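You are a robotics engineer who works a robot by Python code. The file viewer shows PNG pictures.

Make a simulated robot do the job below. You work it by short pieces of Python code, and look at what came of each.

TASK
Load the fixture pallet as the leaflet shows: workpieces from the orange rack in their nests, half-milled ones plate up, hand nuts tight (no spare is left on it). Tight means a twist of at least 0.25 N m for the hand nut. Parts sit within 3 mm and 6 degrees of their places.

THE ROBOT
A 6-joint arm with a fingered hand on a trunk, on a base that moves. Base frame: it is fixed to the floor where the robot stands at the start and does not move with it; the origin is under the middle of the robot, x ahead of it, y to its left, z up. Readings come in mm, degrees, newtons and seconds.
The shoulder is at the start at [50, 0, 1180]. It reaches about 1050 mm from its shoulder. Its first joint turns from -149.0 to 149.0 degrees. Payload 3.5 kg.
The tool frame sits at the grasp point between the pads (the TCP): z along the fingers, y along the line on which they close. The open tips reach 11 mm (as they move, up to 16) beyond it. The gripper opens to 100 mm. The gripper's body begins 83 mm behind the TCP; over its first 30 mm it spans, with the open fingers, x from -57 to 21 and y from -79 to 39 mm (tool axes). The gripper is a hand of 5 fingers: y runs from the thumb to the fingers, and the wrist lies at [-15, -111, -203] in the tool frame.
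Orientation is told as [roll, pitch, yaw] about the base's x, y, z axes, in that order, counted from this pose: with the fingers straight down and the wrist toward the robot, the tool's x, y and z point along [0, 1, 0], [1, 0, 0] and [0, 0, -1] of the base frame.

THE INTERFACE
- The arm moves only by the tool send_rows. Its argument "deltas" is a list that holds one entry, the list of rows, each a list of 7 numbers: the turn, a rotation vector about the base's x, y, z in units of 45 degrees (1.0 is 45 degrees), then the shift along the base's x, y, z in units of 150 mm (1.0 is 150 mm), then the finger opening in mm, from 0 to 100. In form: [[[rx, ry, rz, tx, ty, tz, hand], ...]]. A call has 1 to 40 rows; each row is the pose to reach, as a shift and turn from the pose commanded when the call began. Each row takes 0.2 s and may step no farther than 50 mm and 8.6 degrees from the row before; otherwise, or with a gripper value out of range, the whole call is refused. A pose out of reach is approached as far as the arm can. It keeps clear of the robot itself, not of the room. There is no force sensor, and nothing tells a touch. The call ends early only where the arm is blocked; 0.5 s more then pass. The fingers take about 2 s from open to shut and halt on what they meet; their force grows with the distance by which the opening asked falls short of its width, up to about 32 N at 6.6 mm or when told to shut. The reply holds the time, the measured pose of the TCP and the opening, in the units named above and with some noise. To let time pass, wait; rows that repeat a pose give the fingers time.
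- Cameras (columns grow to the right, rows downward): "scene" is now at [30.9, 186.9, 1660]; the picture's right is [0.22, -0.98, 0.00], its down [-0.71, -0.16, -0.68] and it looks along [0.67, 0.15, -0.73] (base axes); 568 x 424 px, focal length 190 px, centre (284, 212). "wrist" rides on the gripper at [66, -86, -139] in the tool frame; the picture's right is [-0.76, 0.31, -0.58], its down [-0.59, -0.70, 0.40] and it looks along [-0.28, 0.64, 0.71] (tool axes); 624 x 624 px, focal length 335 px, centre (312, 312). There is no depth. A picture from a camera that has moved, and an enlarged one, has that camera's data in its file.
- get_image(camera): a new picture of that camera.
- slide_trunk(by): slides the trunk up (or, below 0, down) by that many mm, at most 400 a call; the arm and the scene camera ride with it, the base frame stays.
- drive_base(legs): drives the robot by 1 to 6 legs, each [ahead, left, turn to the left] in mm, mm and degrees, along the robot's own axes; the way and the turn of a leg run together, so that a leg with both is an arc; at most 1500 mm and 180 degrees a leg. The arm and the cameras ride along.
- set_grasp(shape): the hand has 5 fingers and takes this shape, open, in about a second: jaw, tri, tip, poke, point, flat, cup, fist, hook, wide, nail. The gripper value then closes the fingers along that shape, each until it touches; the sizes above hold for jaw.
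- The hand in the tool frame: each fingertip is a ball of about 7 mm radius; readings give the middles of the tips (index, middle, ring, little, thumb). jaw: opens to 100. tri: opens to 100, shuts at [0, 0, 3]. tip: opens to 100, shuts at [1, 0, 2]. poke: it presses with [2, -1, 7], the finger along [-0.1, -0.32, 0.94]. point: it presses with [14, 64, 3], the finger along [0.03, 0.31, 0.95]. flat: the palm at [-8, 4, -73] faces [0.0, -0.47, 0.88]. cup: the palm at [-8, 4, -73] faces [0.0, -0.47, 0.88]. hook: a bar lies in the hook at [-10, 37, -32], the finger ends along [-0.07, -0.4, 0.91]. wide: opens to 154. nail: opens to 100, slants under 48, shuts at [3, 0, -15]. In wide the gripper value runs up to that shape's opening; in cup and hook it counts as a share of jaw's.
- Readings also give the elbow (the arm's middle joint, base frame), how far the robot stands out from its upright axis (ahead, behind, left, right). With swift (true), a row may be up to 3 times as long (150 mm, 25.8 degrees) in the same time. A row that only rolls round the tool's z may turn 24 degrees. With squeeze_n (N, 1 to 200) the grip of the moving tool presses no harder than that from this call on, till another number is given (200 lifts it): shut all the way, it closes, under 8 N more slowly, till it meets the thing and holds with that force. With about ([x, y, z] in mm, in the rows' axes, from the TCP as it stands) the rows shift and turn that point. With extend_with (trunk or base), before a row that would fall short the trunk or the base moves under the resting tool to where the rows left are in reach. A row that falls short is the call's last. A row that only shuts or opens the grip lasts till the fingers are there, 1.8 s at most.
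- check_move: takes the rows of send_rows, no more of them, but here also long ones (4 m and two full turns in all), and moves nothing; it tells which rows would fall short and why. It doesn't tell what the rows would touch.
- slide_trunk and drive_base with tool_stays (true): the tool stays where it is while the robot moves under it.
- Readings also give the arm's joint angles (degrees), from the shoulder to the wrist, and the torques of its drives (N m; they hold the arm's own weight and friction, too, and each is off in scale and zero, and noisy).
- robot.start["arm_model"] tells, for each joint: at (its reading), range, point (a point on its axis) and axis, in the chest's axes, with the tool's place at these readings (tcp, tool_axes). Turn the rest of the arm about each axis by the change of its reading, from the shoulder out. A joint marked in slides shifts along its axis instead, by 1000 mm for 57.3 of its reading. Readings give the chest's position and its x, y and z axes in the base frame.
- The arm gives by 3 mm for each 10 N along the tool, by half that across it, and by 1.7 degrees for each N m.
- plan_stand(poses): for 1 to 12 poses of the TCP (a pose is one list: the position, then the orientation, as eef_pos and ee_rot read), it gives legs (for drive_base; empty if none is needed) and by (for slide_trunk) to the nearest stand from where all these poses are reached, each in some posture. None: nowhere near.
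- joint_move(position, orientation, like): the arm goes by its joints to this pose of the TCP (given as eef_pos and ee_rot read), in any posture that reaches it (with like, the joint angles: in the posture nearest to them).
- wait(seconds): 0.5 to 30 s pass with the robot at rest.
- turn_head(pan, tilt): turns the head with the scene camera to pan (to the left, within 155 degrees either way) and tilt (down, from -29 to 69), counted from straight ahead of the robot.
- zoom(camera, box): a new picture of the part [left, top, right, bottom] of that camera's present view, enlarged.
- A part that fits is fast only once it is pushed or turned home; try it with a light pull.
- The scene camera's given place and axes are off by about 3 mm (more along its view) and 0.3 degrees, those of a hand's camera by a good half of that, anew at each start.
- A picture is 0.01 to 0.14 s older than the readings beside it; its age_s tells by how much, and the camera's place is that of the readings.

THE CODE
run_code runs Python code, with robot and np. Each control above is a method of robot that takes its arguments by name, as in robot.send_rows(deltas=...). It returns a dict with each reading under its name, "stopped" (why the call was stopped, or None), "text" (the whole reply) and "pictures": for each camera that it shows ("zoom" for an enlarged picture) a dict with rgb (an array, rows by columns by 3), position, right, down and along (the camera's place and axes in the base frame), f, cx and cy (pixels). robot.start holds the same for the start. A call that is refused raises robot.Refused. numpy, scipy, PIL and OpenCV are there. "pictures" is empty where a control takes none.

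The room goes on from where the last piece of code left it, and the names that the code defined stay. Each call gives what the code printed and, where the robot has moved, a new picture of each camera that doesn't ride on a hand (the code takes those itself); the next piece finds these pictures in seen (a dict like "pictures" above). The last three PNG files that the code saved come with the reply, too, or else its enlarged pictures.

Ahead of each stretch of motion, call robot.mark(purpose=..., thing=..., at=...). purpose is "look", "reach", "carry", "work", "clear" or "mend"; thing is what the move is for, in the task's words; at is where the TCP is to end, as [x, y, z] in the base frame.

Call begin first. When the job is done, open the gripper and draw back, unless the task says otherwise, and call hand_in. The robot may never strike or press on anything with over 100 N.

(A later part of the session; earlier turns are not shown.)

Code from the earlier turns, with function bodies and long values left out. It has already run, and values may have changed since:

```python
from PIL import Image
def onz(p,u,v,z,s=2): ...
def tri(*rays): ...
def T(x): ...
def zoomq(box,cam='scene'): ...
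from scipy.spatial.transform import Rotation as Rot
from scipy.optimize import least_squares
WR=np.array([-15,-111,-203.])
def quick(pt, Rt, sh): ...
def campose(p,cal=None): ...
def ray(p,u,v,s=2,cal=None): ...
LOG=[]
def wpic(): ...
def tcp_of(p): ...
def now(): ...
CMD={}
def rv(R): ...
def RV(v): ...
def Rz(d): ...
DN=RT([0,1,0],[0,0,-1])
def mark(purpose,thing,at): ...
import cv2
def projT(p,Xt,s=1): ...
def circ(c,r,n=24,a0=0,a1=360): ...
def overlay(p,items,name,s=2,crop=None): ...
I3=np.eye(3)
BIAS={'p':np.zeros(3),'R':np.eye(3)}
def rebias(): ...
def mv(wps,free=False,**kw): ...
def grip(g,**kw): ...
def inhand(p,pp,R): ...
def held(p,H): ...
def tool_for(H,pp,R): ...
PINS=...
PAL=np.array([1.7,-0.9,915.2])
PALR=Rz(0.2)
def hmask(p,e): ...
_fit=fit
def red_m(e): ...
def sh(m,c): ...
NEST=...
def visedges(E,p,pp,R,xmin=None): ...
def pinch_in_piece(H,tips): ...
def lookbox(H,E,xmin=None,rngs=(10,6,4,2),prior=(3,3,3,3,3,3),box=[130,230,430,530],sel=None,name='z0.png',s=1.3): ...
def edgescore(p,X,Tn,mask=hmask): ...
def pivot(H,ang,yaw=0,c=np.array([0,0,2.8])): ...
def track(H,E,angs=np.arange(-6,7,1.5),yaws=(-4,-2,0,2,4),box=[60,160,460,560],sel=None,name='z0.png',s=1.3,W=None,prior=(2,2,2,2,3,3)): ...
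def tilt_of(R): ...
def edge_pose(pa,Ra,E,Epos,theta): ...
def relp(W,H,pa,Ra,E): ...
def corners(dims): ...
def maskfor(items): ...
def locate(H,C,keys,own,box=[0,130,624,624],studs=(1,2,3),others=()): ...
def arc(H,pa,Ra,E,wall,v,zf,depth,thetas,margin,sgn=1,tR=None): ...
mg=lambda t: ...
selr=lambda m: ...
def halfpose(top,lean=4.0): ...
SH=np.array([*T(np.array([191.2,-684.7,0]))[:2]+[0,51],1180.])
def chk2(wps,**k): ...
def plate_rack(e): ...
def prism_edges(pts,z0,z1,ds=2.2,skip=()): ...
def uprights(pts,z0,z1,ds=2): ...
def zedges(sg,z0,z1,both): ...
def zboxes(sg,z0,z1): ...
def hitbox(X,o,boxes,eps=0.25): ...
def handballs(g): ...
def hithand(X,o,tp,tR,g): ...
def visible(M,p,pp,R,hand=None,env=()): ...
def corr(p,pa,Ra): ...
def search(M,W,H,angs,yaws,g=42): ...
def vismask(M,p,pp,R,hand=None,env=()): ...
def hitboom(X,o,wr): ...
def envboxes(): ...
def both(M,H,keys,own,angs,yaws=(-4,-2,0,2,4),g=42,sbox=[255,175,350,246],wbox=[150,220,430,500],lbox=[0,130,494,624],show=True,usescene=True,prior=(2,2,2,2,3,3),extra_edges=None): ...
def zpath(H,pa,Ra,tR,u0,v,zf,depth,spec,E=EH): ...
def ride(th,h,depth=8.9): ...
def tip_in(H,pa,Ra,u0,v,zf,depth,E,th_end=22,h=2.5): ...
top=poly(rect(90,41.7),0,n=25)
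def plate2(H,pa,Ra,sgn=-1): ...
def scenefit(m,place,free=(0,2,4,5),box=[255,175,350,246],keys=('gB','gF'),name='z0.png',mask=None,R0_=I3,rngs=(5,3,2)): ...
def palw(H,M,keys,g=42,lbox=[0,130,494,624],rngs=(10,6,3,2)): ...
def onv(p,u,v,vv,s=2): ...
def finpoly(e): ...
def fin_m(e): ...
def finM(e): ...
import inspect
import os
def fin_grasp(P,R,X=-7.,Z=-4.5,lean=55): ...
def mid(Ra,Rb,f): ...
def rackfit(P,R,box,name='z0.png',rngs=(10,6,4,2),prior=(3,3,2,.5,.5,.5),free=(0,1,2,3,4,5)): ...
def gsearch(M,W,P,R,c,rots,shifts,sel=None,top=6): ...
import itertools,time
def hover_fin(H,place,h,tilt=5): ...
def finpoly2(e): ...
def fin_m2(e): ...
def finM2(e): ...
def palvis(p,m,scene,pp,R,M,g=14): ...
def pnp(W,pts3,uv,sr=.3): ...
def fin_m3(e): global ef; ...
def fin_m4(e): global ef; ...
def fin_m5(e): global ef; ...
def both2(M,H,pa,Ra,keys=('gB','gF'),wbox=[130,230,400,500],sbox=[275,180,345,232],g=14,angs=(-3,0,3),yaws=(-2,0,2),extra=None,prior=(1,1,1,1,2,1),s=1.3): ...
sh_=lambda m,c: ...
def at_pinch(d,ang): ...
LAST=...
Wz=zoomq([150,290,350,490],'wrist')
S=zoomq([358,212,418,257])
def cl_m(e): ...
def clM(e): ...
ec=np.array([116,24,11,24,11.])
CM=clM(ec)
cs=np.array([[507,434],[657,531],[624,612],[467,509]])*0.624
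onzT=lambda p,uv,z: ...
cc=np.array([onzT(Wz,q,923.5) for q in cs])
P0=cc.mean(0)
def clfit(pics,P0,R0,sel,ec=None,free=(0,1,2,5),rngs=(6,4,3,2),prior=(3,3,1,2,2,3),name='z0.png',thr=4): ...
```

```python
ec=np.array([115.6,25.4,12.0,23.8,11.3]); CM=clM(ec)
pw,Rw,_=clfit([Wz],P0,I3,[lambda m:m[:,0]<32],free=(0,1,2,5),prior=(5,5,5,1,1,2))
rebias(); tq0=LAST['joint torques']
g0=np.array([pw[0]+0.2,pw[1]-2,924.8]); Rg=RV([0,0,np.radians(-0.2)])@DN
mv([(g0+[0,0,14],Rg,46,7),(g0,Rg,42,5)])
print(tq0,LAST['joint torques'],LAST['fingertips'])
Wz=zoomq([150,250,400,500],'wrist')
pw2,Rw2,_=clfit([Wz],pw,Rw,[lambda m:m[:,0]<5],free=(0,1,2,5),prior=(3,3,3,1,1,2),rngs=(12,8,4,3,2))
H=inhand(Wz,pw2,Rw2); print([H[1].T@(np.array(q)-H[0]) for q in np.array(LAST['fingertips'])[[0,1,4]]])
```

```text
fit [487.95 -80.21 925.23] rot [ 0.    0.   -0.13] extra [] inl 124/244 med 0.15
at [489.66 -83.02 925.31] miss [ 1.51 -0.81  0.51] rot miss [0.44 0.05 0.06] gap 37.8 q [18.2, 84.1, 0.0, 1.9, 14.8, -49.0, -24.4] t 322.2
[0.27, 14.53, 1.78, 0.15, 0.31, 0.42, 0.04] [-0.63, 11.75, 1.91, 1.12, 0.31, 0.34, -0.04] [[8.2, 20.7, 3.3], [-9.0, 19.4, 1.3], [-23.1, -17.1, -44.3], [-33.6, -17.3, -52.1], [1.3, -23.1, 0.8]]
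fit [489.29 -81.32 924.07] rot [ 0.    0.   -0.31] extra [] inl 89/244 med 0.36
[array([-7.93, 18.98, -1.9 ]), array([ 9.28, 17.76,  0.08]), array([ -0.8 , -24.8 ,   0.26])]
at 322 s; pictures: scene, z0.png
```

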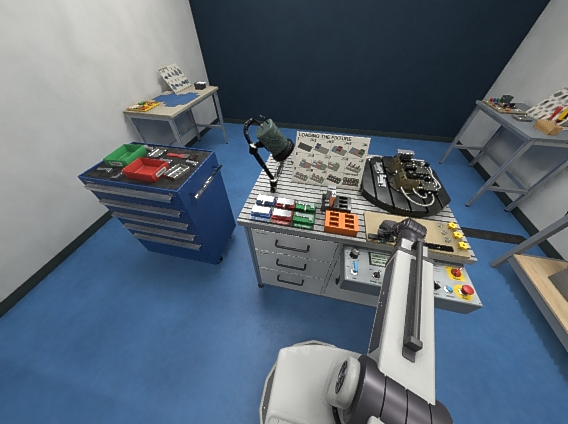

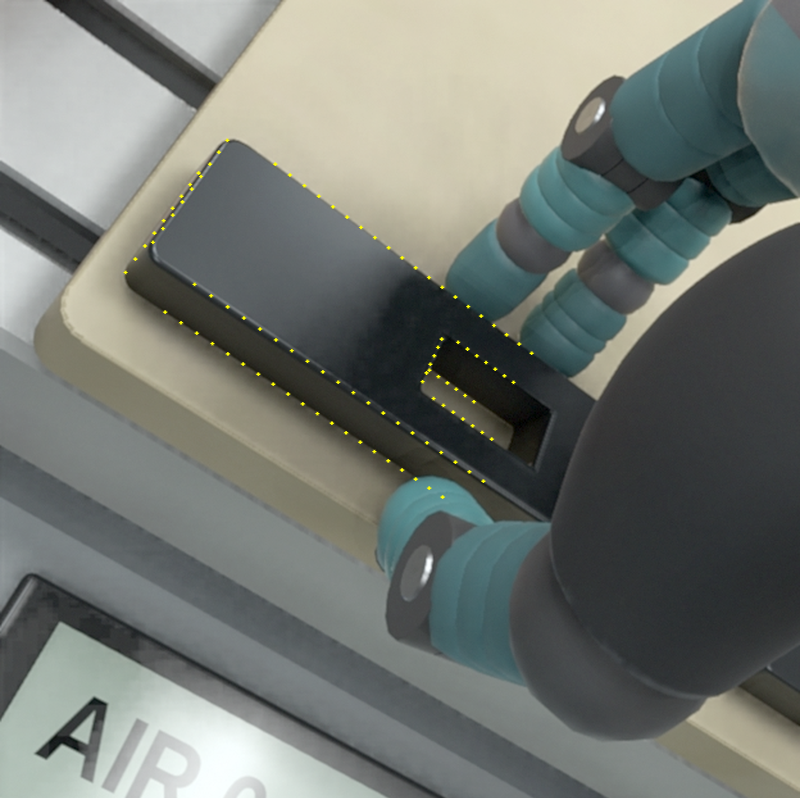

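```python
S=zoomq([368,218,408,248]); a=np.array(Image.fromarray(S['rgb']).resize((1136,848),Image.LANCZOS)); Image.fromarray((255*(a/255.)**0.7).astype(np.uint8)).save('z1.png')
t_,tR_=now(); tips=np.array(LAST['fingertips'])[[0,1,4]]@tR_.T+t_; print(tips)
A_=zoomq([250,320,380,450],'wrist'); im=np.array(Image.fromarray(A_['rgb']).resize((936,936),Image.LANCZOS)); o=T(campose(A_)[0])
for q in tips:
    c=projT(A_,q,1.5); cv2.circle(im,(int(c[0]),int(c[1])),int(7.3*A_['f']*1.5/np.linalg.norm(q-o)),(255,255,0),1)
Image.fromarray(im).save('a.png')
print([(l[0]['clock'],l[0]['fingertips'][0],l[0]['fingertips'][1],l[0]['fingertips'][4]) for l in LOG if l[0].get('shape')=='tri'][:30])
```

```text
[[ 481.51  -62.27  922.17]
 [ 498.71  -63.63  924.15]
 [ 488.3  -106.11  924.33]]
[(8.6, [7.5, 38.1, 4.3], [-8.5, 37.7, 4.0], [0.7, -39.2, 2.9]), (10.1, [7.5, 38.1, 4.3], [-9.0, 37.1, 4.1], [0.6, -38.4, 2.8]), (11.2, [9.1, 32.7, 4.3], [-8.8, 32.2, 3.7], [0.3, -34.2, 3.4]), (12.5, [8.3, 32.0, 4.2], [-8.6, 31.8, 3.8], [0.3, -34.2, 3.4]), (16.7, [8.9, 29.5, 3.6], [-7.6, 28.7, 4.1], [0.5, -31.1, 2.1]), (18.6, [8.8, 38.5, 4.1], [-8.1, 38.9, 3.3], [0.3, -38.2, 3.1]), (19.6, [8.8, 38.5, 4.1], [-8.1, 38.9, 3.3], [0.3, -38.2, 3.1]), (20.9, [9.1, 32.1, 4.2], [-9.2, 31.9, 3.7], [0.5, -37.7, 3.3]), (22.0, [8.3, 30.3, 4.9], [-9.2, 30.3, 3.3], [-0.4, -34.8, 2.8]), (26.2, [8.3, 30.3, 4.9], [-8.6, 30.3, 5.6], [-0.7, -33.8, 2.3]), (27.4, [8.3, 30.3, 4.9], [-8.6, 30.3, 5.6], [-0.7, -33.8, 2.3]), (28.4, [8.3, 30.3, 4.9], [-8.6, 30.3, 5.6], [-0.7, -33.8, 2.3]), (29.9, [8.0, 39.3, 2.6], [-8.8, 40.1, 3.8], [0.3, -40.6, 2.6]), (31.1, [7.3, 40.0, 4.4], [-8.8, 40.1, 3.8], [0.3, -40.6, 2.6]), (35.1, [7.3, 40.0, 4.4], [-8.8, 40.1, 3.8], [0.3, -40.6, 2.6]), (36.1, [7.3, 40.0, 4.4], [-8.8, 40.1, 3.8], [0.3, -40.6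, 2.6]), (37.8, [7.9, 33.1, 4.7], [-9.5, 31.9, 3.4], [1.0, -32.7, 2.9]), (40.9, [8.8, 32.0, 4.7], [-7.8, 31.7, 4.6], [-1.4, -31.9, 3.1]), (47.0, [8.7, 33.2, 4.8], [-9.3, 32.3, 4.4], [0.5, -32.3, 2.5]), (48.1, [8.7, 33.2, 4.8], [-9.3, 32.3, 4.4], [0.5, -32.3, 2.5]), (49.7, [8.2, 42.7, 2.6], [-9.3, 41.5, 4.5], [1.2, -39.7, 2.6]), (54.9, [8.0, 38.2, 3.6], [-9.2, 37.8, 5.1], [0.4, -39.0, 3.0]), (55.9, [8.0, 38.2, 3.6], [-9.2, 37.8, 5.1], [0.1, -38.3, 2.6]), (56.9, [8.0, 34.3, 4.8], [-8.5, 35.1, 4.2], [0.3, -35.8, 3.5]), (59.3, [8.9, 32.1, 4.1], [-8.3, 33.4, 3.2], [0.7, -31.4, 2.6]), (64.9, [8.3, 32.4, 4.5], [-10.0, 32.5, 3.0], [0.7, -31.4, 2.6]), (66.5, [8.4, 32.9, 3.9], [-10.0, 32.2, 2.6], [0.7, -31.4, 2.6]), (68.8, [7.6, 40.5, 3.1], [-9.1, 39.9, 3.9], [0.0, -39.7, 3.0]), (73.6, [8.3, 39.1, 2.9], [-9.1, 39.9, 3.9], [0.0, -40.5, 3.4]), (74.7, [8.3, 39.1, 2.9], [-8.3, 33.5, 4.3], [0.0, -40.5, 3.4])]
at 322 s; pictures: z1.png, a.png
```

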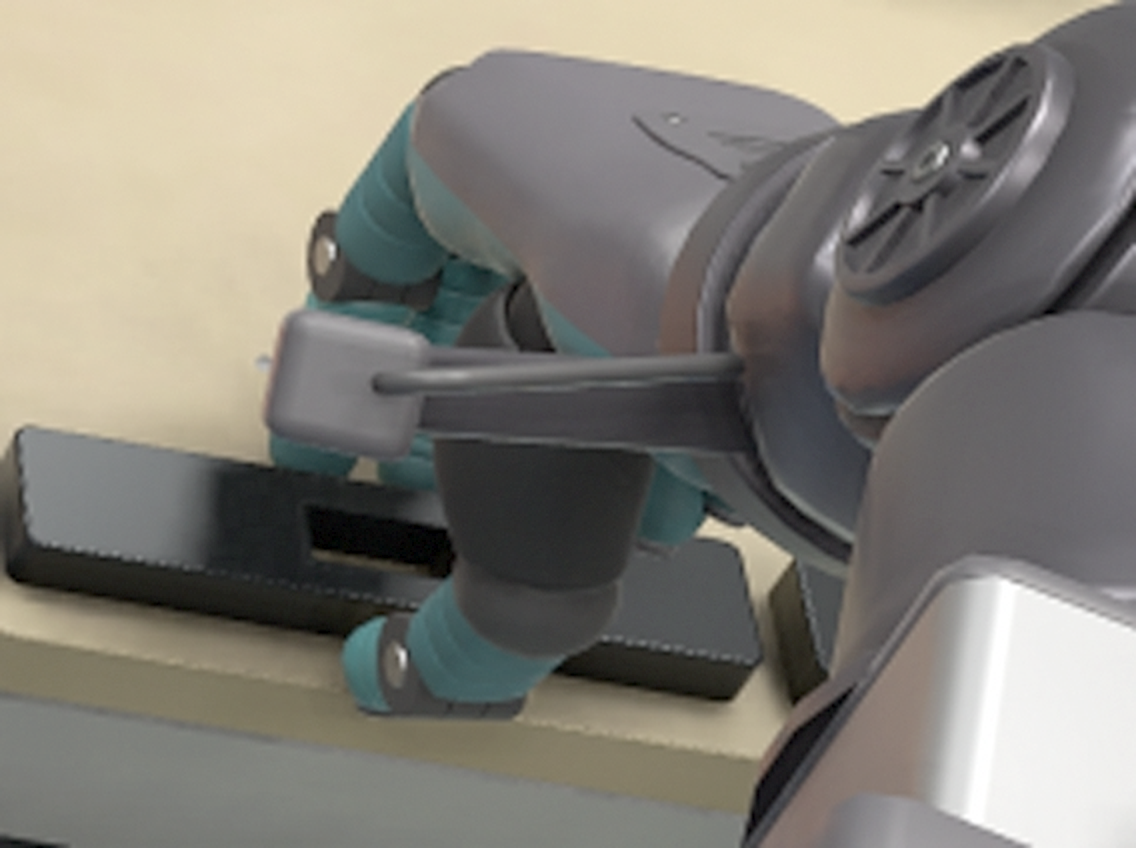

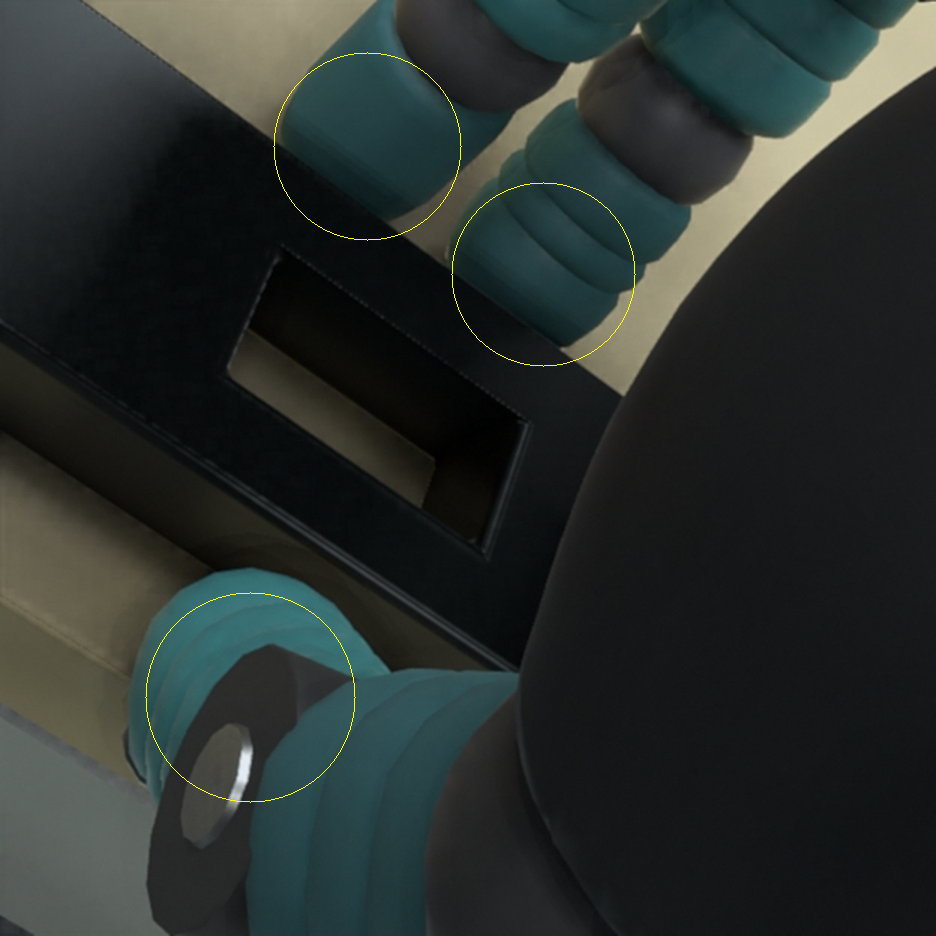

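```python
for l in LOG:
    r=l[0]; f=np.array(r['fingertips']); 
    print(r['clock'],r.get('shape'),r['finger_gap'],round(f[0,1]-f[4,1]-15,1),'|',end=' ')
r=robot.wait(seconds=0.5); print(); print(r['finger_gap'],r['fingertips'],r['joint torques'])
```

```text
8.6 tri 62.2 62.3 | 10.1 tri 61.6 61.5 | 11.2 tri 53.7 51.9 | 12.5 tri 50.0 51.2 | 16.7 tri 41.6 45.6 | 18.6 tri 65.1 61.7 | 19.6 tri 65.2 61.7 | 20.9 tri 58.3 54.8 | 22.0 tri 42.6 50.1 | 26.2 tri 41.1 49.1 | 27.4 tri 41.5 49.1 | 28.4 tri 41.5 49.1 | 29.9 tri 65.8 64.9 | 31.1 tri 65.7 65.6 | 35.1 tri 65.7 65.6 | 36.1 tri 65.7 65.6 | 37.8 tri 49.7 50.8 | 40.9 tri 47.7 48.9 | 47.0 tri 46.8 50.5 | 48.1 tri 46.8 50.5 | 49.7 tri 66.2 67.4 | 54.9 tri 63.8 62.2 | 55.9 tri 63.5 61.5 | 56.9 tri 58.8 55.1 | 59.3 tri 45.7 48.5 | 64.9 tri 44.8 48.8 | 66.5 tri 44.8 49.3 | 68.8 tri 64.1 65.2 | 73.6 tri 65.1 64.6 | 74.7 tri 62.0 64.6 | 75.6 tri 50.8 51.2 | 78.1 tri 39.7 50.0 | 79.4 tri 39.8 50.0 | 80.9 tri 65.7 65.0 | 81.5 tri 65.0 62.7 | 83.0 tri 43.8 50.0 | 85.5 tri 40.3 49.3 | 91.0 tri 40.6 49.3 | 94.2 tri 39.7 48.9 | 95.1 tri 39.9 48.9 | 96.7 tri 72.6 72.8 | 99.6 tri 67.5 67.5 | 100.6 tri 67.5 67.5 | 101.9 tri 49.2 50.5 | 104.4 tri 39.8 48.5 | 105.8 tri 40.0 48.5 | 106.8 tri 39.9 48.5 | 107.2 tri 39.8 48.5 | 108.9 tri 72.7 72.1 | 110.2 tri 70.4 72.1 | 112.6 tri 66.6 67.8 | 113.7 tri 66.7 68.9 | 115.0 tri 51.0 51.1 | 117.2 tri 42.1 50.0 | 120.3 tri 41.7 50.0 | 121.7 tri 41.7 49.6 | 123.4 tri 70.7 72.1 | 128.7 tri 61.7 60.7 | 130.0 tri 61.0 59.8 | 131.6 tri 44.6 49.7 | 133.9 tri 42.7 49.7 | 139.5 tri 41.7 49.7 | 141.0 tri 41.7 49.7 | 142.7 tri 72.7 71.4 | 147.8 tri 64.3 64.5 | 149.0 tri 64.3 64.5 | 150.3 tri 52.2 49.8 | 153.0 tri 43.6 47.9 | 158.6 tri 42.8 48.1 | 160.3 tri 42.9 49.6 | 162.2 tri 76.4 72.2 | 164.0 tri 73.5 72.2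 | 169.1 tip 56.1 53.4 | 170.6 tip 56.1 53.4 | 172.3 tip 30.8 34.2 | 174.8 tip 29.8 34.2 | 180.4 tip 30.2 34.7 | 182.8 tip 29.7 34.7 | 185.0 tip 29.7 34.2 | 186.7 tip 30.0 34.8 | 188.2 tip 58.5 61.7 | 193.3 tip 51.5 53.0 | 194.7 tip 51.5 53.0 | 197.2 tip 32.4 35.3 | 199.5 tip 32.2 34.5 | 206.7 tip 32.1 33.9 | 209.2 tip 32.5 34.7 | 210.4 tip 33.2 35.5 | 212.4 tip 54.8 58.1 | 217.8 tip 51.8 53.0 | 219.2 tip 51.8 53.0 | 220.5 tip 42.0 38.1 | 222.9 tip 33.0 34.5 | 228.8 tip 33.0 33.8 | 231.5 tip 33.1 33.8 | 233.3 tip 33.1 33.8 | 235.0 tip 56.7 58.3 | 239.9 tip 51.2 51.6 | 241.3 tip 51.2 51.6 | 242.4 tip 37.9 38.5 | 245.3 tip 32.7 36.3 | 251.0 tip 32.7 35.4 | 253.2 tip 32.7 34.6 | 255.1 tip 32.7 34.6 | 256.6 tip 56.5 55.2 | 257.9 tip 54.1 54.8 | 261.8 tip 36.9 39.1 | 263.6 tip 31.1 33.8 | 265.5 tip 10.8 10.9 | 272.3 tip 10.4 10.4 | 273.6 tip 10.4 10.4 | 274.7 tip 10.3 10.0 | 276.0 tip 10.5 10.0 | 276.9 tip 10.6 9.6 | 278.4 tip 32.2 36.4 | 279.5 tip 27.6 33.9 | 283.5 tip 31.2 38.1 | 296.2 tip 29.0 33.1 | 297.5 tip 13.3 12.4 | 300.7 tip 32.0 34.5 | 301.5 tip 30.2 34.5 | 303.2 tip 17.3 11.5 | 309.9 tip 15.6 9.3 | 311.3 tip 15.5 11.0 | 312.4 tip 15.0 9.1 | 312.9 tip 15.0 9.1 | 314.4 tip 29.2 19.4 | 315.5 tip 30.0 33.7 | 319.0 tip 52.1 50.2 | 322.2 tri 37.8 28.8 | 
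44.9 [[9.5, 31.2, 3.9], [-9.2, 23.9, 2.8], [-24.4, -16.5, -40.3], [-33.8, -16.1, -48.9], [0.4, -28.4, 2.2]] [-1.04, 10.37, 1.77, 0.87, -0.03, 0.17, 0.14]
at 323 s; pictures: scene
```

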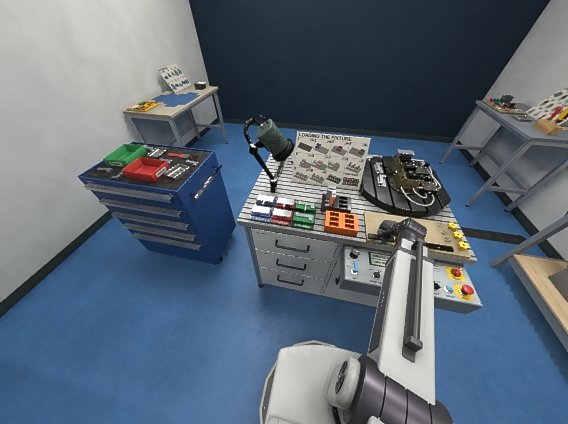

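```python
grip(0); LAST=robot.wait(seconds=1.0); print(LAST['finger_gap'],LAST['fingertips'],LAST['joint torques'])
Wz=zoomq([150,250,400,500],'wrist')
pw2,Rw2,_=clfit([Wz],pw2,Rw2,[lambda m:m[:,0]<14],free=(0,1,2,3,4,5),prior=(3,3,3,2,1,2),rngs=(12,8,4,3,2))
H=inhand(Wz,pw2,Rw2); print([H[1].T@(np.array(q)-H[0]) for q in np.array(LAST['fingertips'])[[0,1,4]]])
```

```text
grip gap 31.4 tips [[8.9, 22.9, 3.8], [-9.2, 21.3, 4.4], [-24.4, -16.5, -40.3], [-33.7, -16.0, -48.5], [0.3, -24.5, 3.4]] at [488.98 -80.74 928.84] t 323.8
17.4 [[5.1, 14.2, 2.5], [-12.7, 13.0, 1.4], [-23.1, -18.0, -46.1], [-31.0, -19.0, -56.0], [-0.7, -20.7, 1.6]] [0.72, 11.42, 1.96, 2.23, 0.0, 0.41, 0.04]
fit [489.97 -84.45 924.31] rot [-0.25 -0.91 -4.61] extra [] inl 80/244 med 0.26
[array([-8.13, 15.09, -1.38]), array([ 9.72, 15.46, -0.61]), array([  0.75, -19.17,  -0.86])]
at 325 s; pictures: scene, z0.png
```

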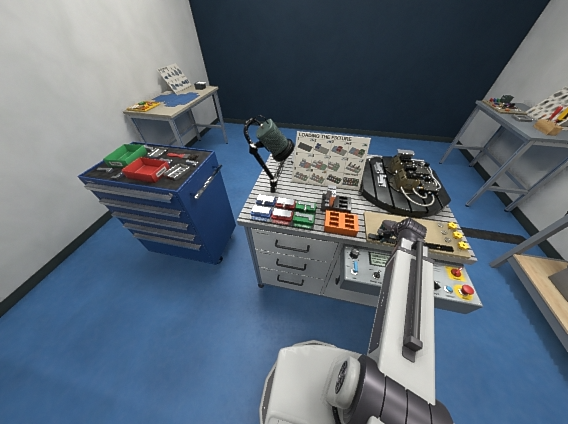

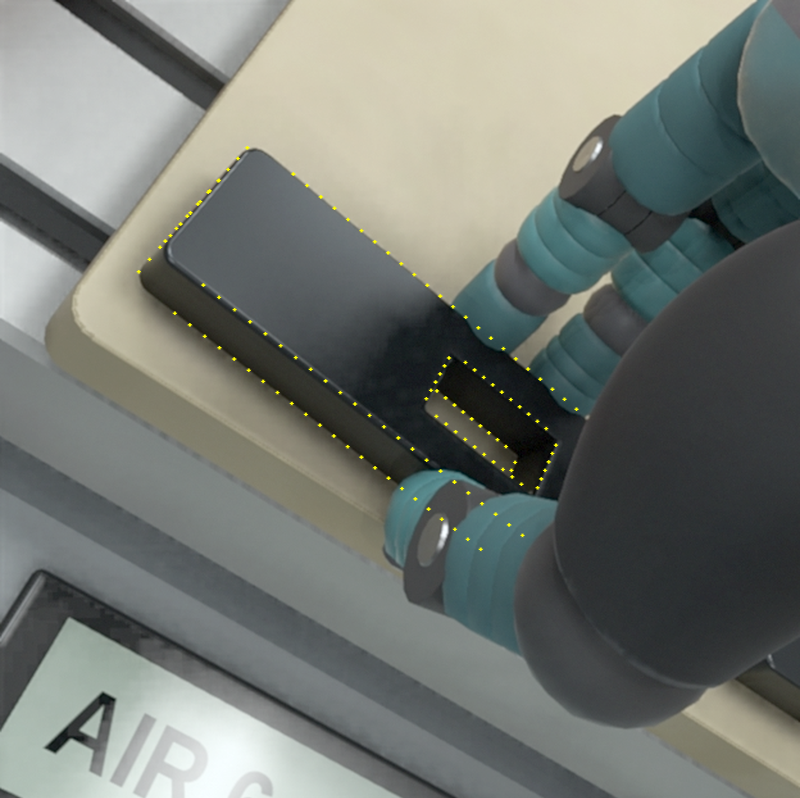

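```python
Hc0=H
mark('carry','clamp bar',PAL+[-111.8,0,42])
t_=CMD['p']+BIAS['p']
mv([(t_+[0,0,18],None,0,7)],ease=False)
LAST=robot.wait(seconds=0.5); print(LAST['finger_gap'],LAST['fingertips'],LAST['joint torques'])
Wz=zoomq([150,250,400,500],'wrist')
pw2,Rw2,_=clfit([Wz],*held(Wz,H),[lambda m:m[:,0]<14],free=(0,1,2,3,4,5),prior=(3,3,3,3,3,3),rngs=(12,8,4,3,2))
H=inhand(Wz,pw2,Rw2); print([H[1].T@(np.array(q)-H[0]) for q in np.array(LAST['fingertips'])[[0,1,4]]],np.degrees(rv(Rw2)))
```

```text
at [489.89 -80.36 941.91] miss [ 1.74  1.85 -0.89] rot miss [0.09 0.03 0.08] gap 15.7 q [18.2, 86.0, 0.0, 1.9, 14.3, -51.1, -23.7] t 326.2
15.3 [[8.2, 13.5, 3.1], [-8.7, 15.0, 4.0], [-22.8, -19.2, -55.0], [-31.4, -16.7, -63.0], [-0.7, -20.3, 1.5]] [0.23, 16.15, 1.95, -2.2, 0.48, 0.74, 0.12]
fit [490.58 -81.23 939.16] rot [0.21 1.57 5.34] extra [] inl 81/244 med 0.36
[array([-8.9 , 14.33, -0.69]), array([ 8.02, 15.76, -1.43]), array([ -0.16, -19.52,   0.86])] [-0.13  0.56  0.14]
at 327 s; pictures: scene, z0.png
```

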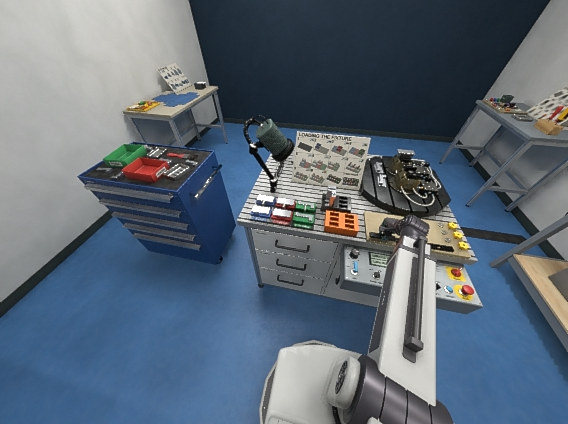

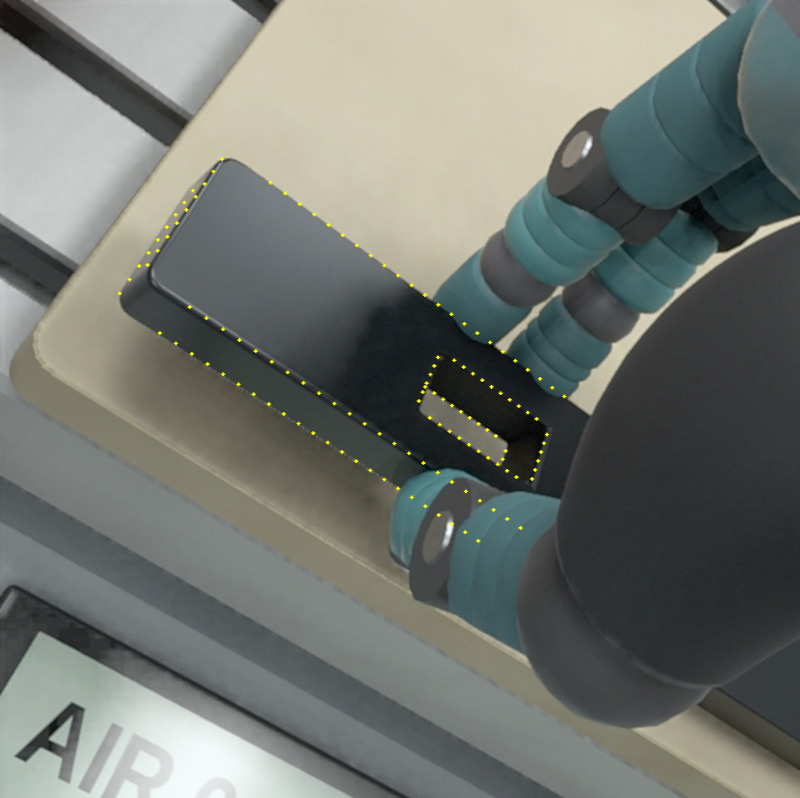

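```python
LAST=robot.wait(seconds=0.5)
Wz2=zoomq([150,250,400,500],'wrist')
pw3,Rw3,_=clfit([Wz2],*held(Wz2,H),[lambda m:m[:,0]<14],free=(0,1,2,3,4,5),prior=(3,3,3,3,3,3),rngs=(4,3,2),name='z1.png')
H2=inhand(Wz2,pw3,Rw3); print(H[0],H2[0],np.abs(Wz2['rgb'].astype(float)-Wz['rgb']).mean())
R90=Rz(90.2)
def cl_target(k,h,pa=PAL,Ra=PALR): return pa+Ra@np.array([(k-2)*111.8,0,h]),Ra@Rz(90)
th,tRh=tool_for(H2,*cl_target(1,62.9+12+12)); print(th,np.degrees(rv(tRh@(Rz(90)@DN).T)),quick(th,tRh,SH))
rebias(); t_=CMD['p']+BIAS['p']; Rn=BIAS['R']@CMD['R']
wps=[(t_+[-15,8,35],None,0),([370,-45,1005],mid(Rn,tRh,.2),0),([150,-25,1025],mid(Rn,tRh,.62),0),(th+[45,-3,18],tRh,0),(th,tRh,0,22)]
print([np.round(quick(np.array(w[0],float),w[1] if w[1] is not None else Rn,SH)) for w in wps]); print(chk2([(np.array(w[0],float)-BIAS['p'],)+w[1:] for w in wps],step=34))
```

```text
fit [490.34 -81.46 939.62] rot [-0.56  0.82  0.63] extra [] inl 81/244 med 0.45
[-0.77 -0.79  2.44] [-0.53 -1.03  1.88] 3.887692958305939
[-111.11   -1.85 1003.98] [ 1.34  0.79 -0.68] (np.float64(765.6063338707675), np.float64(91.92414352501387), np.float64(74.4592341239468))
[array([516.,  90.,  55.]), array([537.,  93.,  60.]), array([608.,  94.,  69.]), array([745.,  93.,  77.]), array([766.,  92.,  74.])]
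(21, 'every row is in reach')
at 327 s; pictures: scene, z1.png
```

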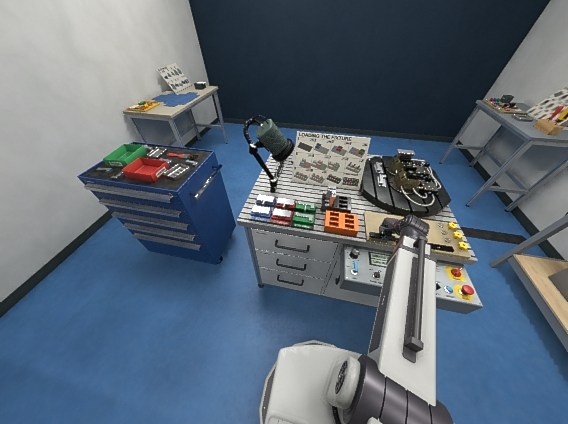

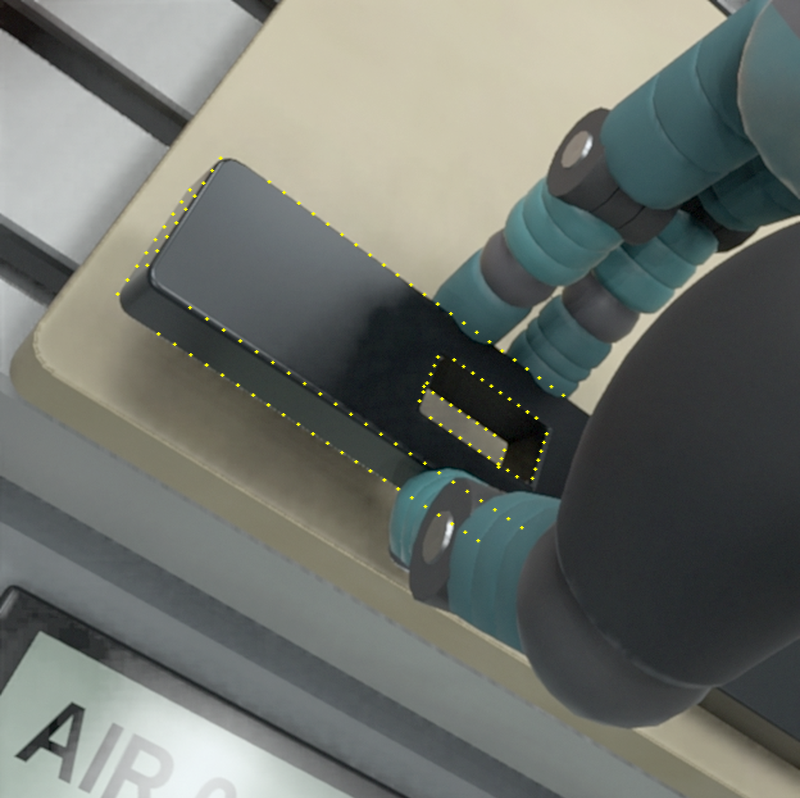

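```python
H=(0.5*(H[0]+H2[0]),mid(H[1],H2[1],.4))
th,tRh=tool_for(H,*cl_target(1,62.9+12+10,PAL+[0,0,0]))
wps=[(t_+[-15,8,35],None,0),([370,-45,1005],mid(Rn,tRh,.2),0),([150,-25,1025],mid(Rn,tRh,.62),0),(th+[45,-3,18],tRh,0),(th,tRh,0,22)]
mv(wps,step=34)
W=wpic(); Image.fromarray(W['rgb']).resize((1000,1000),Image.LANCZOS).save('a.png')
S=zoomq([235,175,305,227]); Image.fromarray(S['rgb']).resize((1136,848),Image.LANCZOS).save('z1.png')
```

```text
at [-110.68   -3.58 1001.64] miss [ 0.31 -1.61 -0.62] rot miss [ 0.24 -0.15 -0.1 ] gap 16.0 q [-26.5, 91.8, 0.0, 16.4, 33.9, -74.9, -67.8] t 332.5
at 333 s; pictures: scene, a.png, z1.png
```

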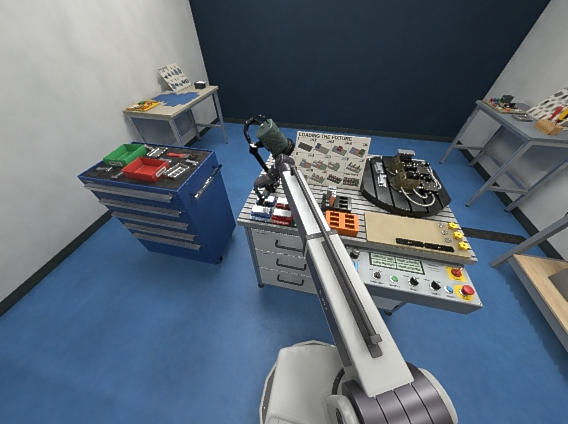

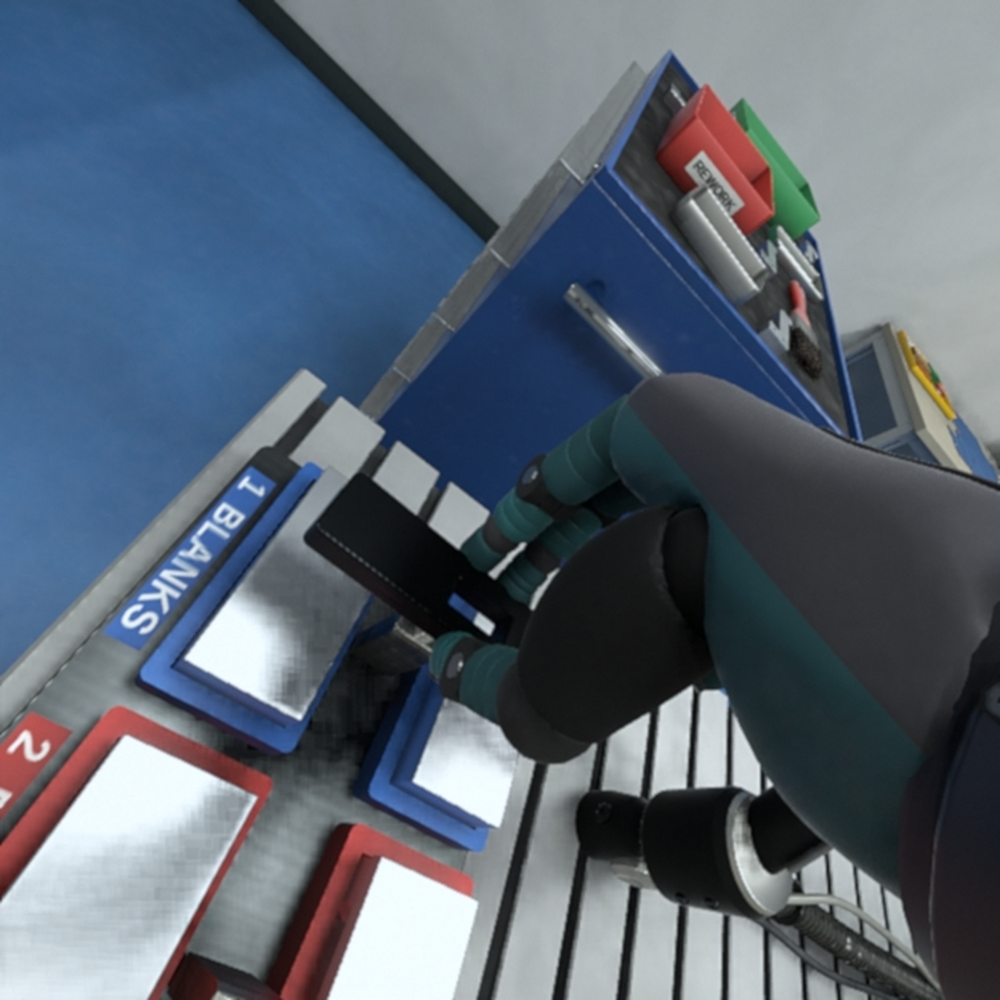

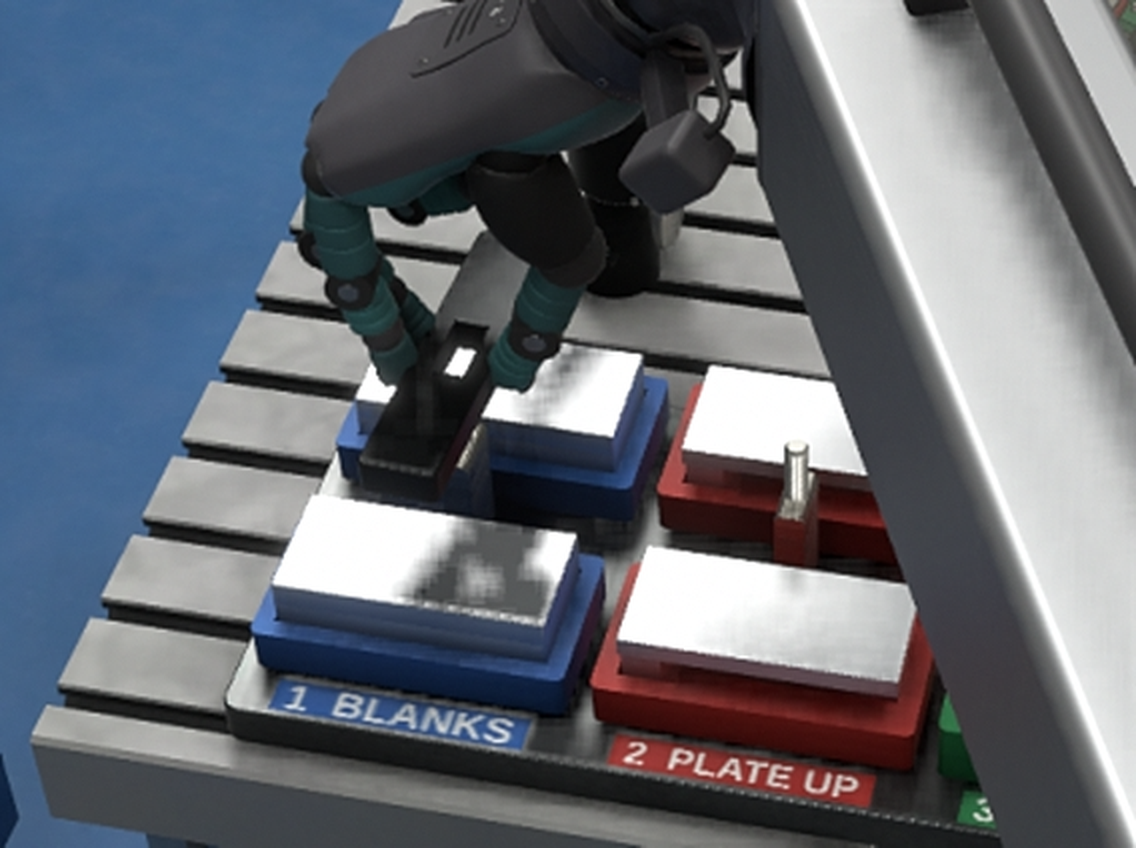

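```python
def gam(p,g=0.6):
    q={k:v for k,v in p.items() if not k.startswith('_')}; q['rgb']=(255*(p['rgb']/255.)**g).astype(np.uint8); return q
def outer(k):
    m,c=NEST[k]; e=sh(m,c); keep=(np.abs(m[:,0])>47)|(np.abs(m[:,1])>24); return e[keep]
print(top[:,:2].max(0))
def pal_model(keys,studs=(1,2,3)):
    E=[outer(k) for k in keys]
    for k in keys:
        c=NEST[k][1]
        if k[0]=='r': E.append(sh_(top,[c[0]+0.4,c[1],29.9]))
    return np.vstack(E+[np.tile(circ(PINS['st%d'%i][:3],3,16),(2,1)) for i in studs])
def both3(M,H,pa,Ra,keys,sbox,wbox=[170,250,380,460],lbox=[40,250,414,624],g=18,prior=(2,2,2,2,2,2),sel=None,studs=(1,2,3),rngs=(10,6,4,3,2),usescene=True,gs_=None):
    Wh=gam(zoomq(wbox,'wrist')); Wl=zoomq(lbox,'wrist'); t,tR=tcp_of(Wh); S=gam(zoomq(sbox),.7); env=envboxes(); pe=pal_model(keys,studs)
    gs=gs_ or held(Wh,H); selm=np.ones(len(M['m']),bool) if sel is None else sel(M['m'])
    v1=palvis(Wl,pe,False,*gs,M,g)
    best=max([(edgescore(Wl,pe[v1][:,:3]@Ra.T+pa+d,pe[v1][:,3:]@Ra.T),tuple(d)) for d in np.array(list(itertools.product(np.arange(-4,4.1,1),np.arange(-4,4.1,1),np.arange(-3,3.1,1.5))))])
    pa,Ra,_=_fit(Wl,pe,pa+best[1],PALR,rngs=(4,3,2),prior=(2,2,2,.15,.15,.15),mask=lambda p,e:v1&hmask(p,e),verbose=False)
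    mw=vismask(M,Wh,*gs,hand=(t,tR,g),env=env)&selm
    pw,Rw,_=_fit(Wh,M['m'],*gs,rngs=rngs,prior=prior,mask=lambda p,e:mw&hmask(p,e),verbose=False)
    Wc=corr(Wh,pa,Ra); Q=PALR@Ra.T; p1=PAL+Q@(pw-pa); R1=Q@Rw; pics=[Wc]
    v2=palvis(S,pe,True,*gs,M,g); ps_,Rs_,_=_fit(S,pe,PAL,PALR,free=(0,1),rngs=(6,4,3,2),mask=lambda p,e:v2,verbose=False); Sc=corr(S,ps_,Rs_)
    ms=vismask(M,Sc,p1,R1,hand=(PAL+Q@(t-pa),Q@tR,g),env=env)&~hitboom(M['m'][:,:3]@R1.T+p1,T(campose(Sc)[0]),t+tR@WR)
    if usescene: pics.append(Sc)
    p2,R2,_=_fit(pics,M['m'],p1,R1,rngs=(5,4,3,2),prior=prior,mask=lambda p,e:(mw if p is Wc else ms)&hmask(p,e))
    H=inhand(Wh,pa+Q.T@(p2-PAL),Q.T@R2)
    print('pal',pa-PAL,np.degrees(rv(Ra@PALR.T)),'wrist only',PALR.T@(p1-PAL),'both',PALR.T@(p2-PAL),'ZYX',Rot.from_matrix(PALR.T@R2).as_euler('ZYX',degrees=True),'H',H[0])
    Wlc=corr(Wl,pa,Ra)
    overlay(Wlc,[(M['m'][mw],p2,R2),(pe[v1],PAL,PALR)],'/tmp/_a.png',s=1.3); a=np.array(Image.open('/tmp/_a.png'))[:810]
    c=projT(Sc,p2,2.5); x0=int(np.clip(c[0]-330,0,568*2.5-800)); y0=int(np.clip(c[1]-330,0,424*2.5-a.shape[0]))
    overlay(Sc,[(M['m'][ms],p2,R2),(pe[v2],PAL,PALR)],'/tmp/_a.png',s=2.5,crop=(x0,y0,x0+800,y0+a.shape[0])); b=np.array(Image.open('/tmp/_a.png')); os.remove('/tmp/_a.png')
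    Image.fromarray(np.hstack([a,b])).save('z0.png')
    return Wh,H,pa,Ra
W,H,pa,Ra=both3(CM,H,PAL,PALR,('bF','bB','rF','rB'),[235,175,305,227])
```

```text
[45.   20.85]
fit [-108.09   -3.12  999.46] rot [ 1.56 -0.12 -1.1 ] extra [] inl 125/488 med 0.62
pal [-0.95 -1.07  1.32] [-0.21  0.14  0.04] wrist only [-111.28   -1.45   81.91] both [-109.8    -1.83   84.26] ZYX [84.5  -3.34  0.09] H [ 0.37 -1.86  0.56]
at 333 s; pictures: z0.png
```

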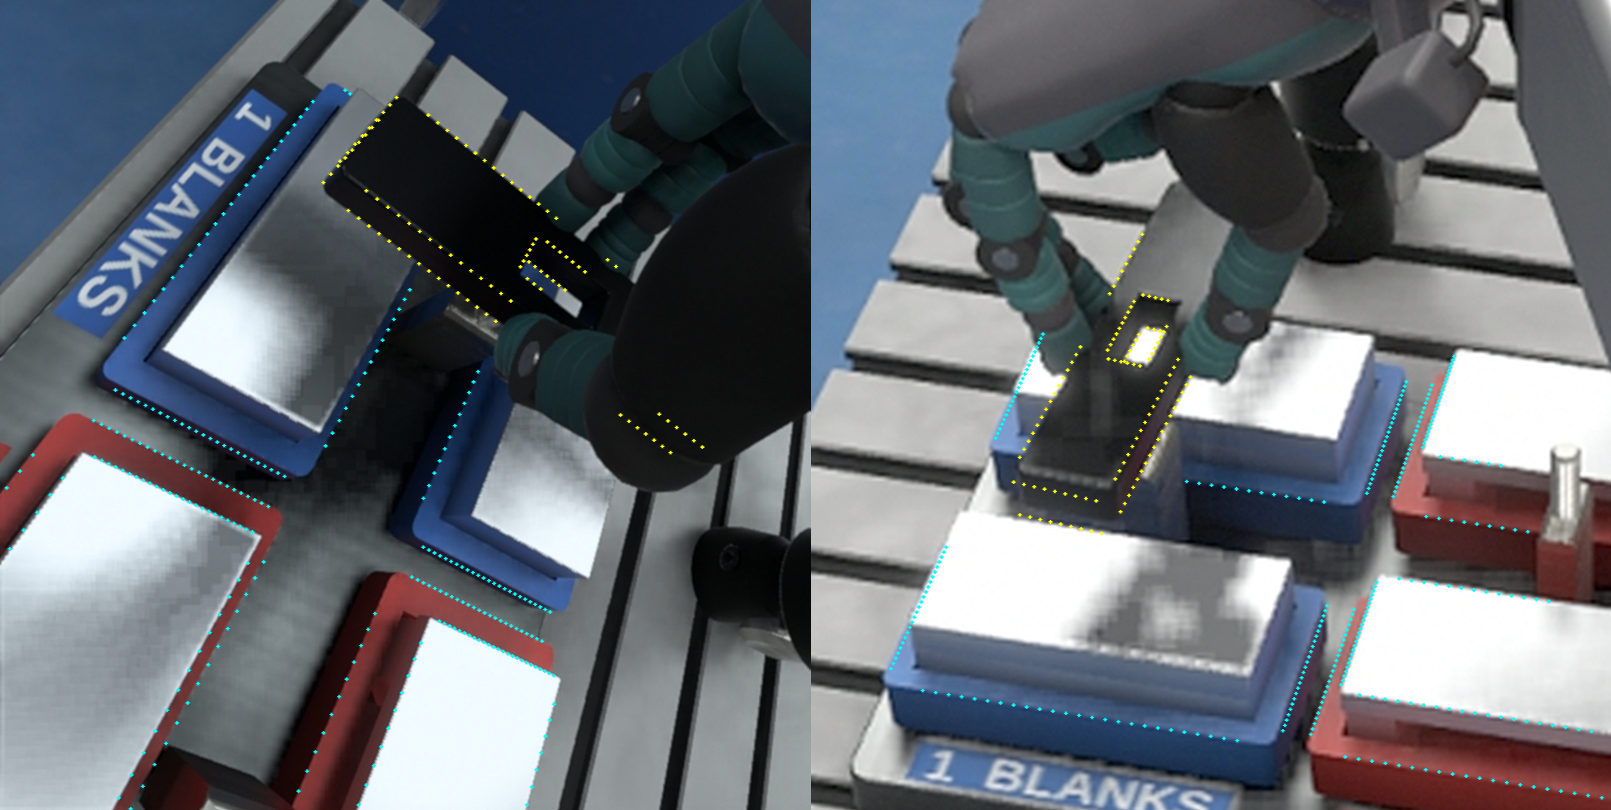

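```python
Wh=gam(zoomq([170,270,350,450],'wrist'),.5); S=gam(zoomq([245,183,285,213]),.6); t,tR=tcp_of(Wh)
Image.fromarray(np.hstack([np.array(Image.fromarray(Wh['rgb']).resize((848,848),Image.LANCZOS)),np.array(Image.fromarray(S['rgb']).resize((1136,848),Image.LANCZOS))[:,100:950]])).save('a.png')
```

```text
at 333 s; pictures: a.png
```

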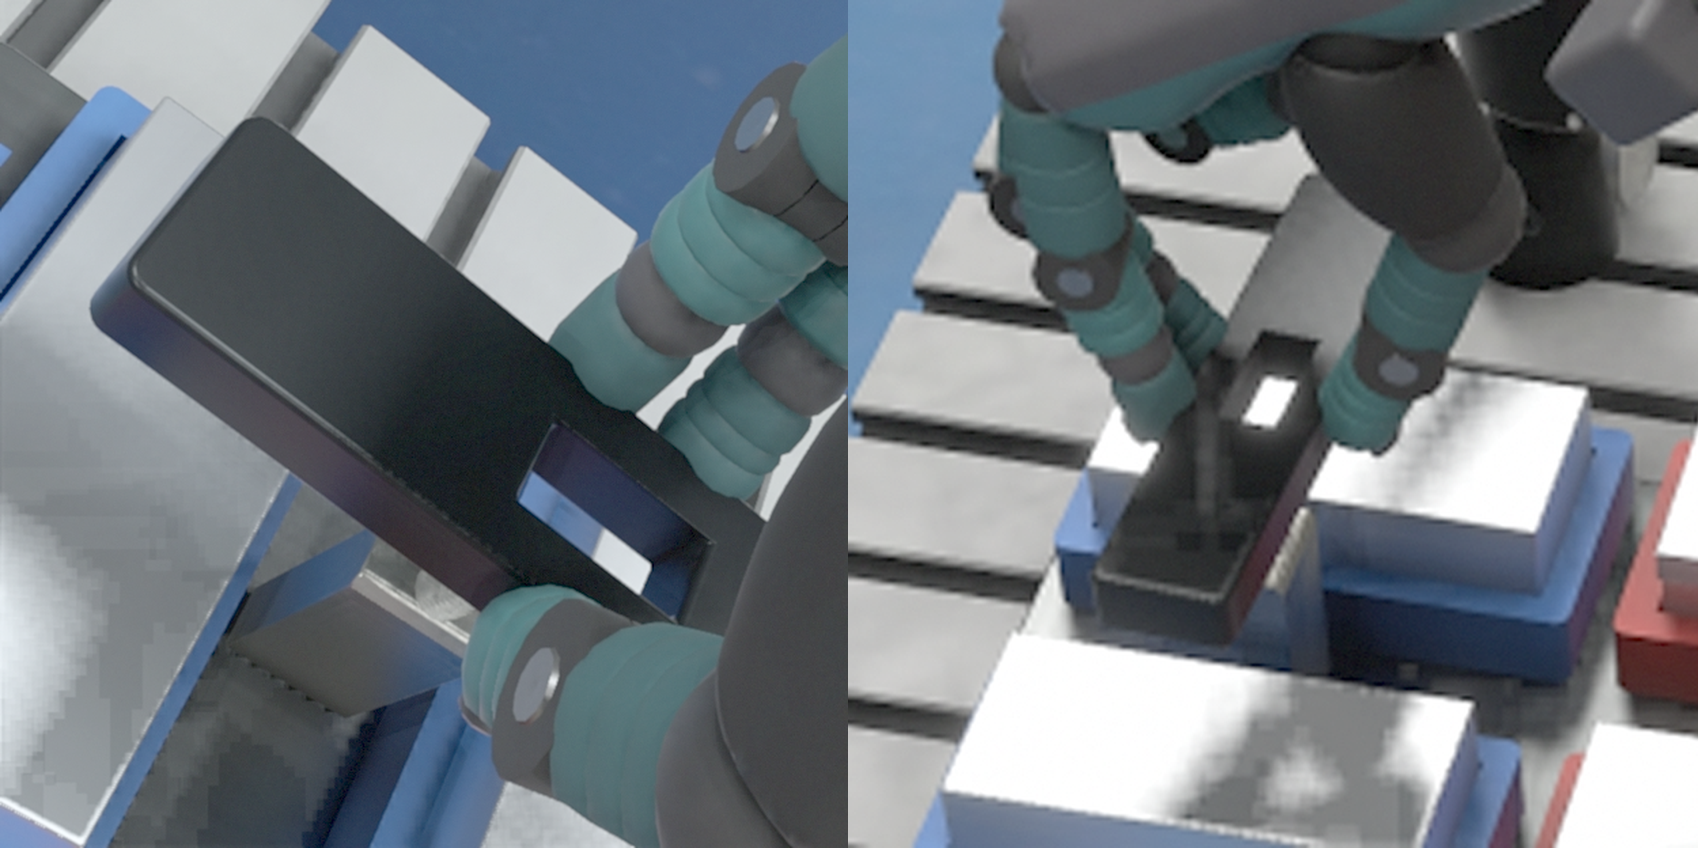

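```python
pe=pal_model(('bF','bB','rF','rB')); gs=held(Wh,H); v2=palvis(S,pe,True,*gs,CM,18)
ps_,Rs_,_=_fit(S,pe,PAL,PALR,free=(0,1),rngs=(8,5,3,2),mask=lambda p,e:v2); Sc=corr(S,ps_,Rs_); Wc=corr(Wh,pa,Ra)
L_,W_,t_h,a_,b_=ec
Pw=np.array([[-a_/2,b_/2,0],[a_/2,b_/2,0],[-a_/2,-b_/2,0],[a_/2,b_/2,-t_h],[-L_/2,W_/2,0],[-L_/2,-W_/2,-t_h]]); uw=np.array([[555,421],[710,541],[517,496],[651,567],[253,108],[84,318]])*624/848
Ps=np.array([[a_/2,b_/2,0],[a_/2,-b_/2,0],[a_/2,b_/2,-t_h],[-L_/2,W_/2,0],[-L_/2,-W_/2,0],[-L_/2,-W_/2,-t_h]]); us=(np.array([[1262,331],[1317,340],[1267,375],[1093,579],[1226,598],[1230,645]])-[748,0])/2
p0=PAL+[-110,-2,84]; R0=PALR@Rz(85)
def f(x):
    R=RV(np.radians(x[3:6]))@R0; return np.concatenate([(projT(Wc,Pw*x[6]@R.T+p0+x[:3])-uw).ravel()/2,(projT(Sc,Ps*x[6]@R.T+p0+x[:3])-us).ravel()])
s=least_squares(f,np.array([0,0,0,0,0,0,1.])); print(s.x,s.fun)
p1=p0+s.x[:3]; R1=RV(np.radians(s.x[3:6]))@R0
mw=vismask(CM,Wc,p1,R1)&((CM['m'][:,0]<-13)|((np.abs(CM['m'][:,1])<7)&(CM['m'][:,0]<13))); ms=vismask(CM,Sc,p1,R1)&((CM['m'][:,0]<-20)|((np.abs(CM['m'][:,1])<7)&(CM['m'][:,0]<13))|((CM['m'][:,1]>7)&(CM['m'][:,0]>22)))
p2,R2,e2_=_fit([Wc,Sc],cl_m,p1,R1,extra=ec*s.x[6],rngs=(4,3,2),mask=lambda p,e:mw if p is Wc else ms)
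print(PALR.T@(p2-PAL),Rot.from_matrix(PALR.T@R2).as_euler('ZYX',degrees=True))
m=cl_m(e2_); overlay(Wc,[(m[mw],p2,R2)],'/tmp/_a.png',s=848/624); a=np.array(Image.open('/tmp/_a.png'))[:847]; overlay(Sc,[(m[ms],p2,R2),(pe[v2],PAL,PALR)],'/tmp/_a.png',s=2); b=np.array(Image.open('/tmp/_a.png'))[:847,100:950]; os.remove('/tmp/_a.png'); Image.fromarray(np.hstack([a,b])).save('z0.png')
```

```text
fit [  1.87   0.19 915.2 ] rot [0. 0. 0.] extra [] inl 132/696 med 0.42
[ 1.1  -1.2   2.01  0.59 -2.08  1.31  0.98] [ 0.55 -1.93  0.67 -0.73 -0.01 -0.22 -0.38 -0.35  1.87  0.74 -0.9   0.52 -0.07 -0.19  0.67 -0.12  1.24  1.49 -0.18 -1.13 -0.6   0.85  1.57  1.01]
fit [-107.43   -3.68 1000.37] rot [-0.01  1.36 -0.24] extra [113.85  24.91  11.53  23.79  11.51] inl 162/488 med 0.37
[-109.14   -2.4    85.17] [86.06 -0.63 -0.68]
at 333 s; pictures: z0.png
```

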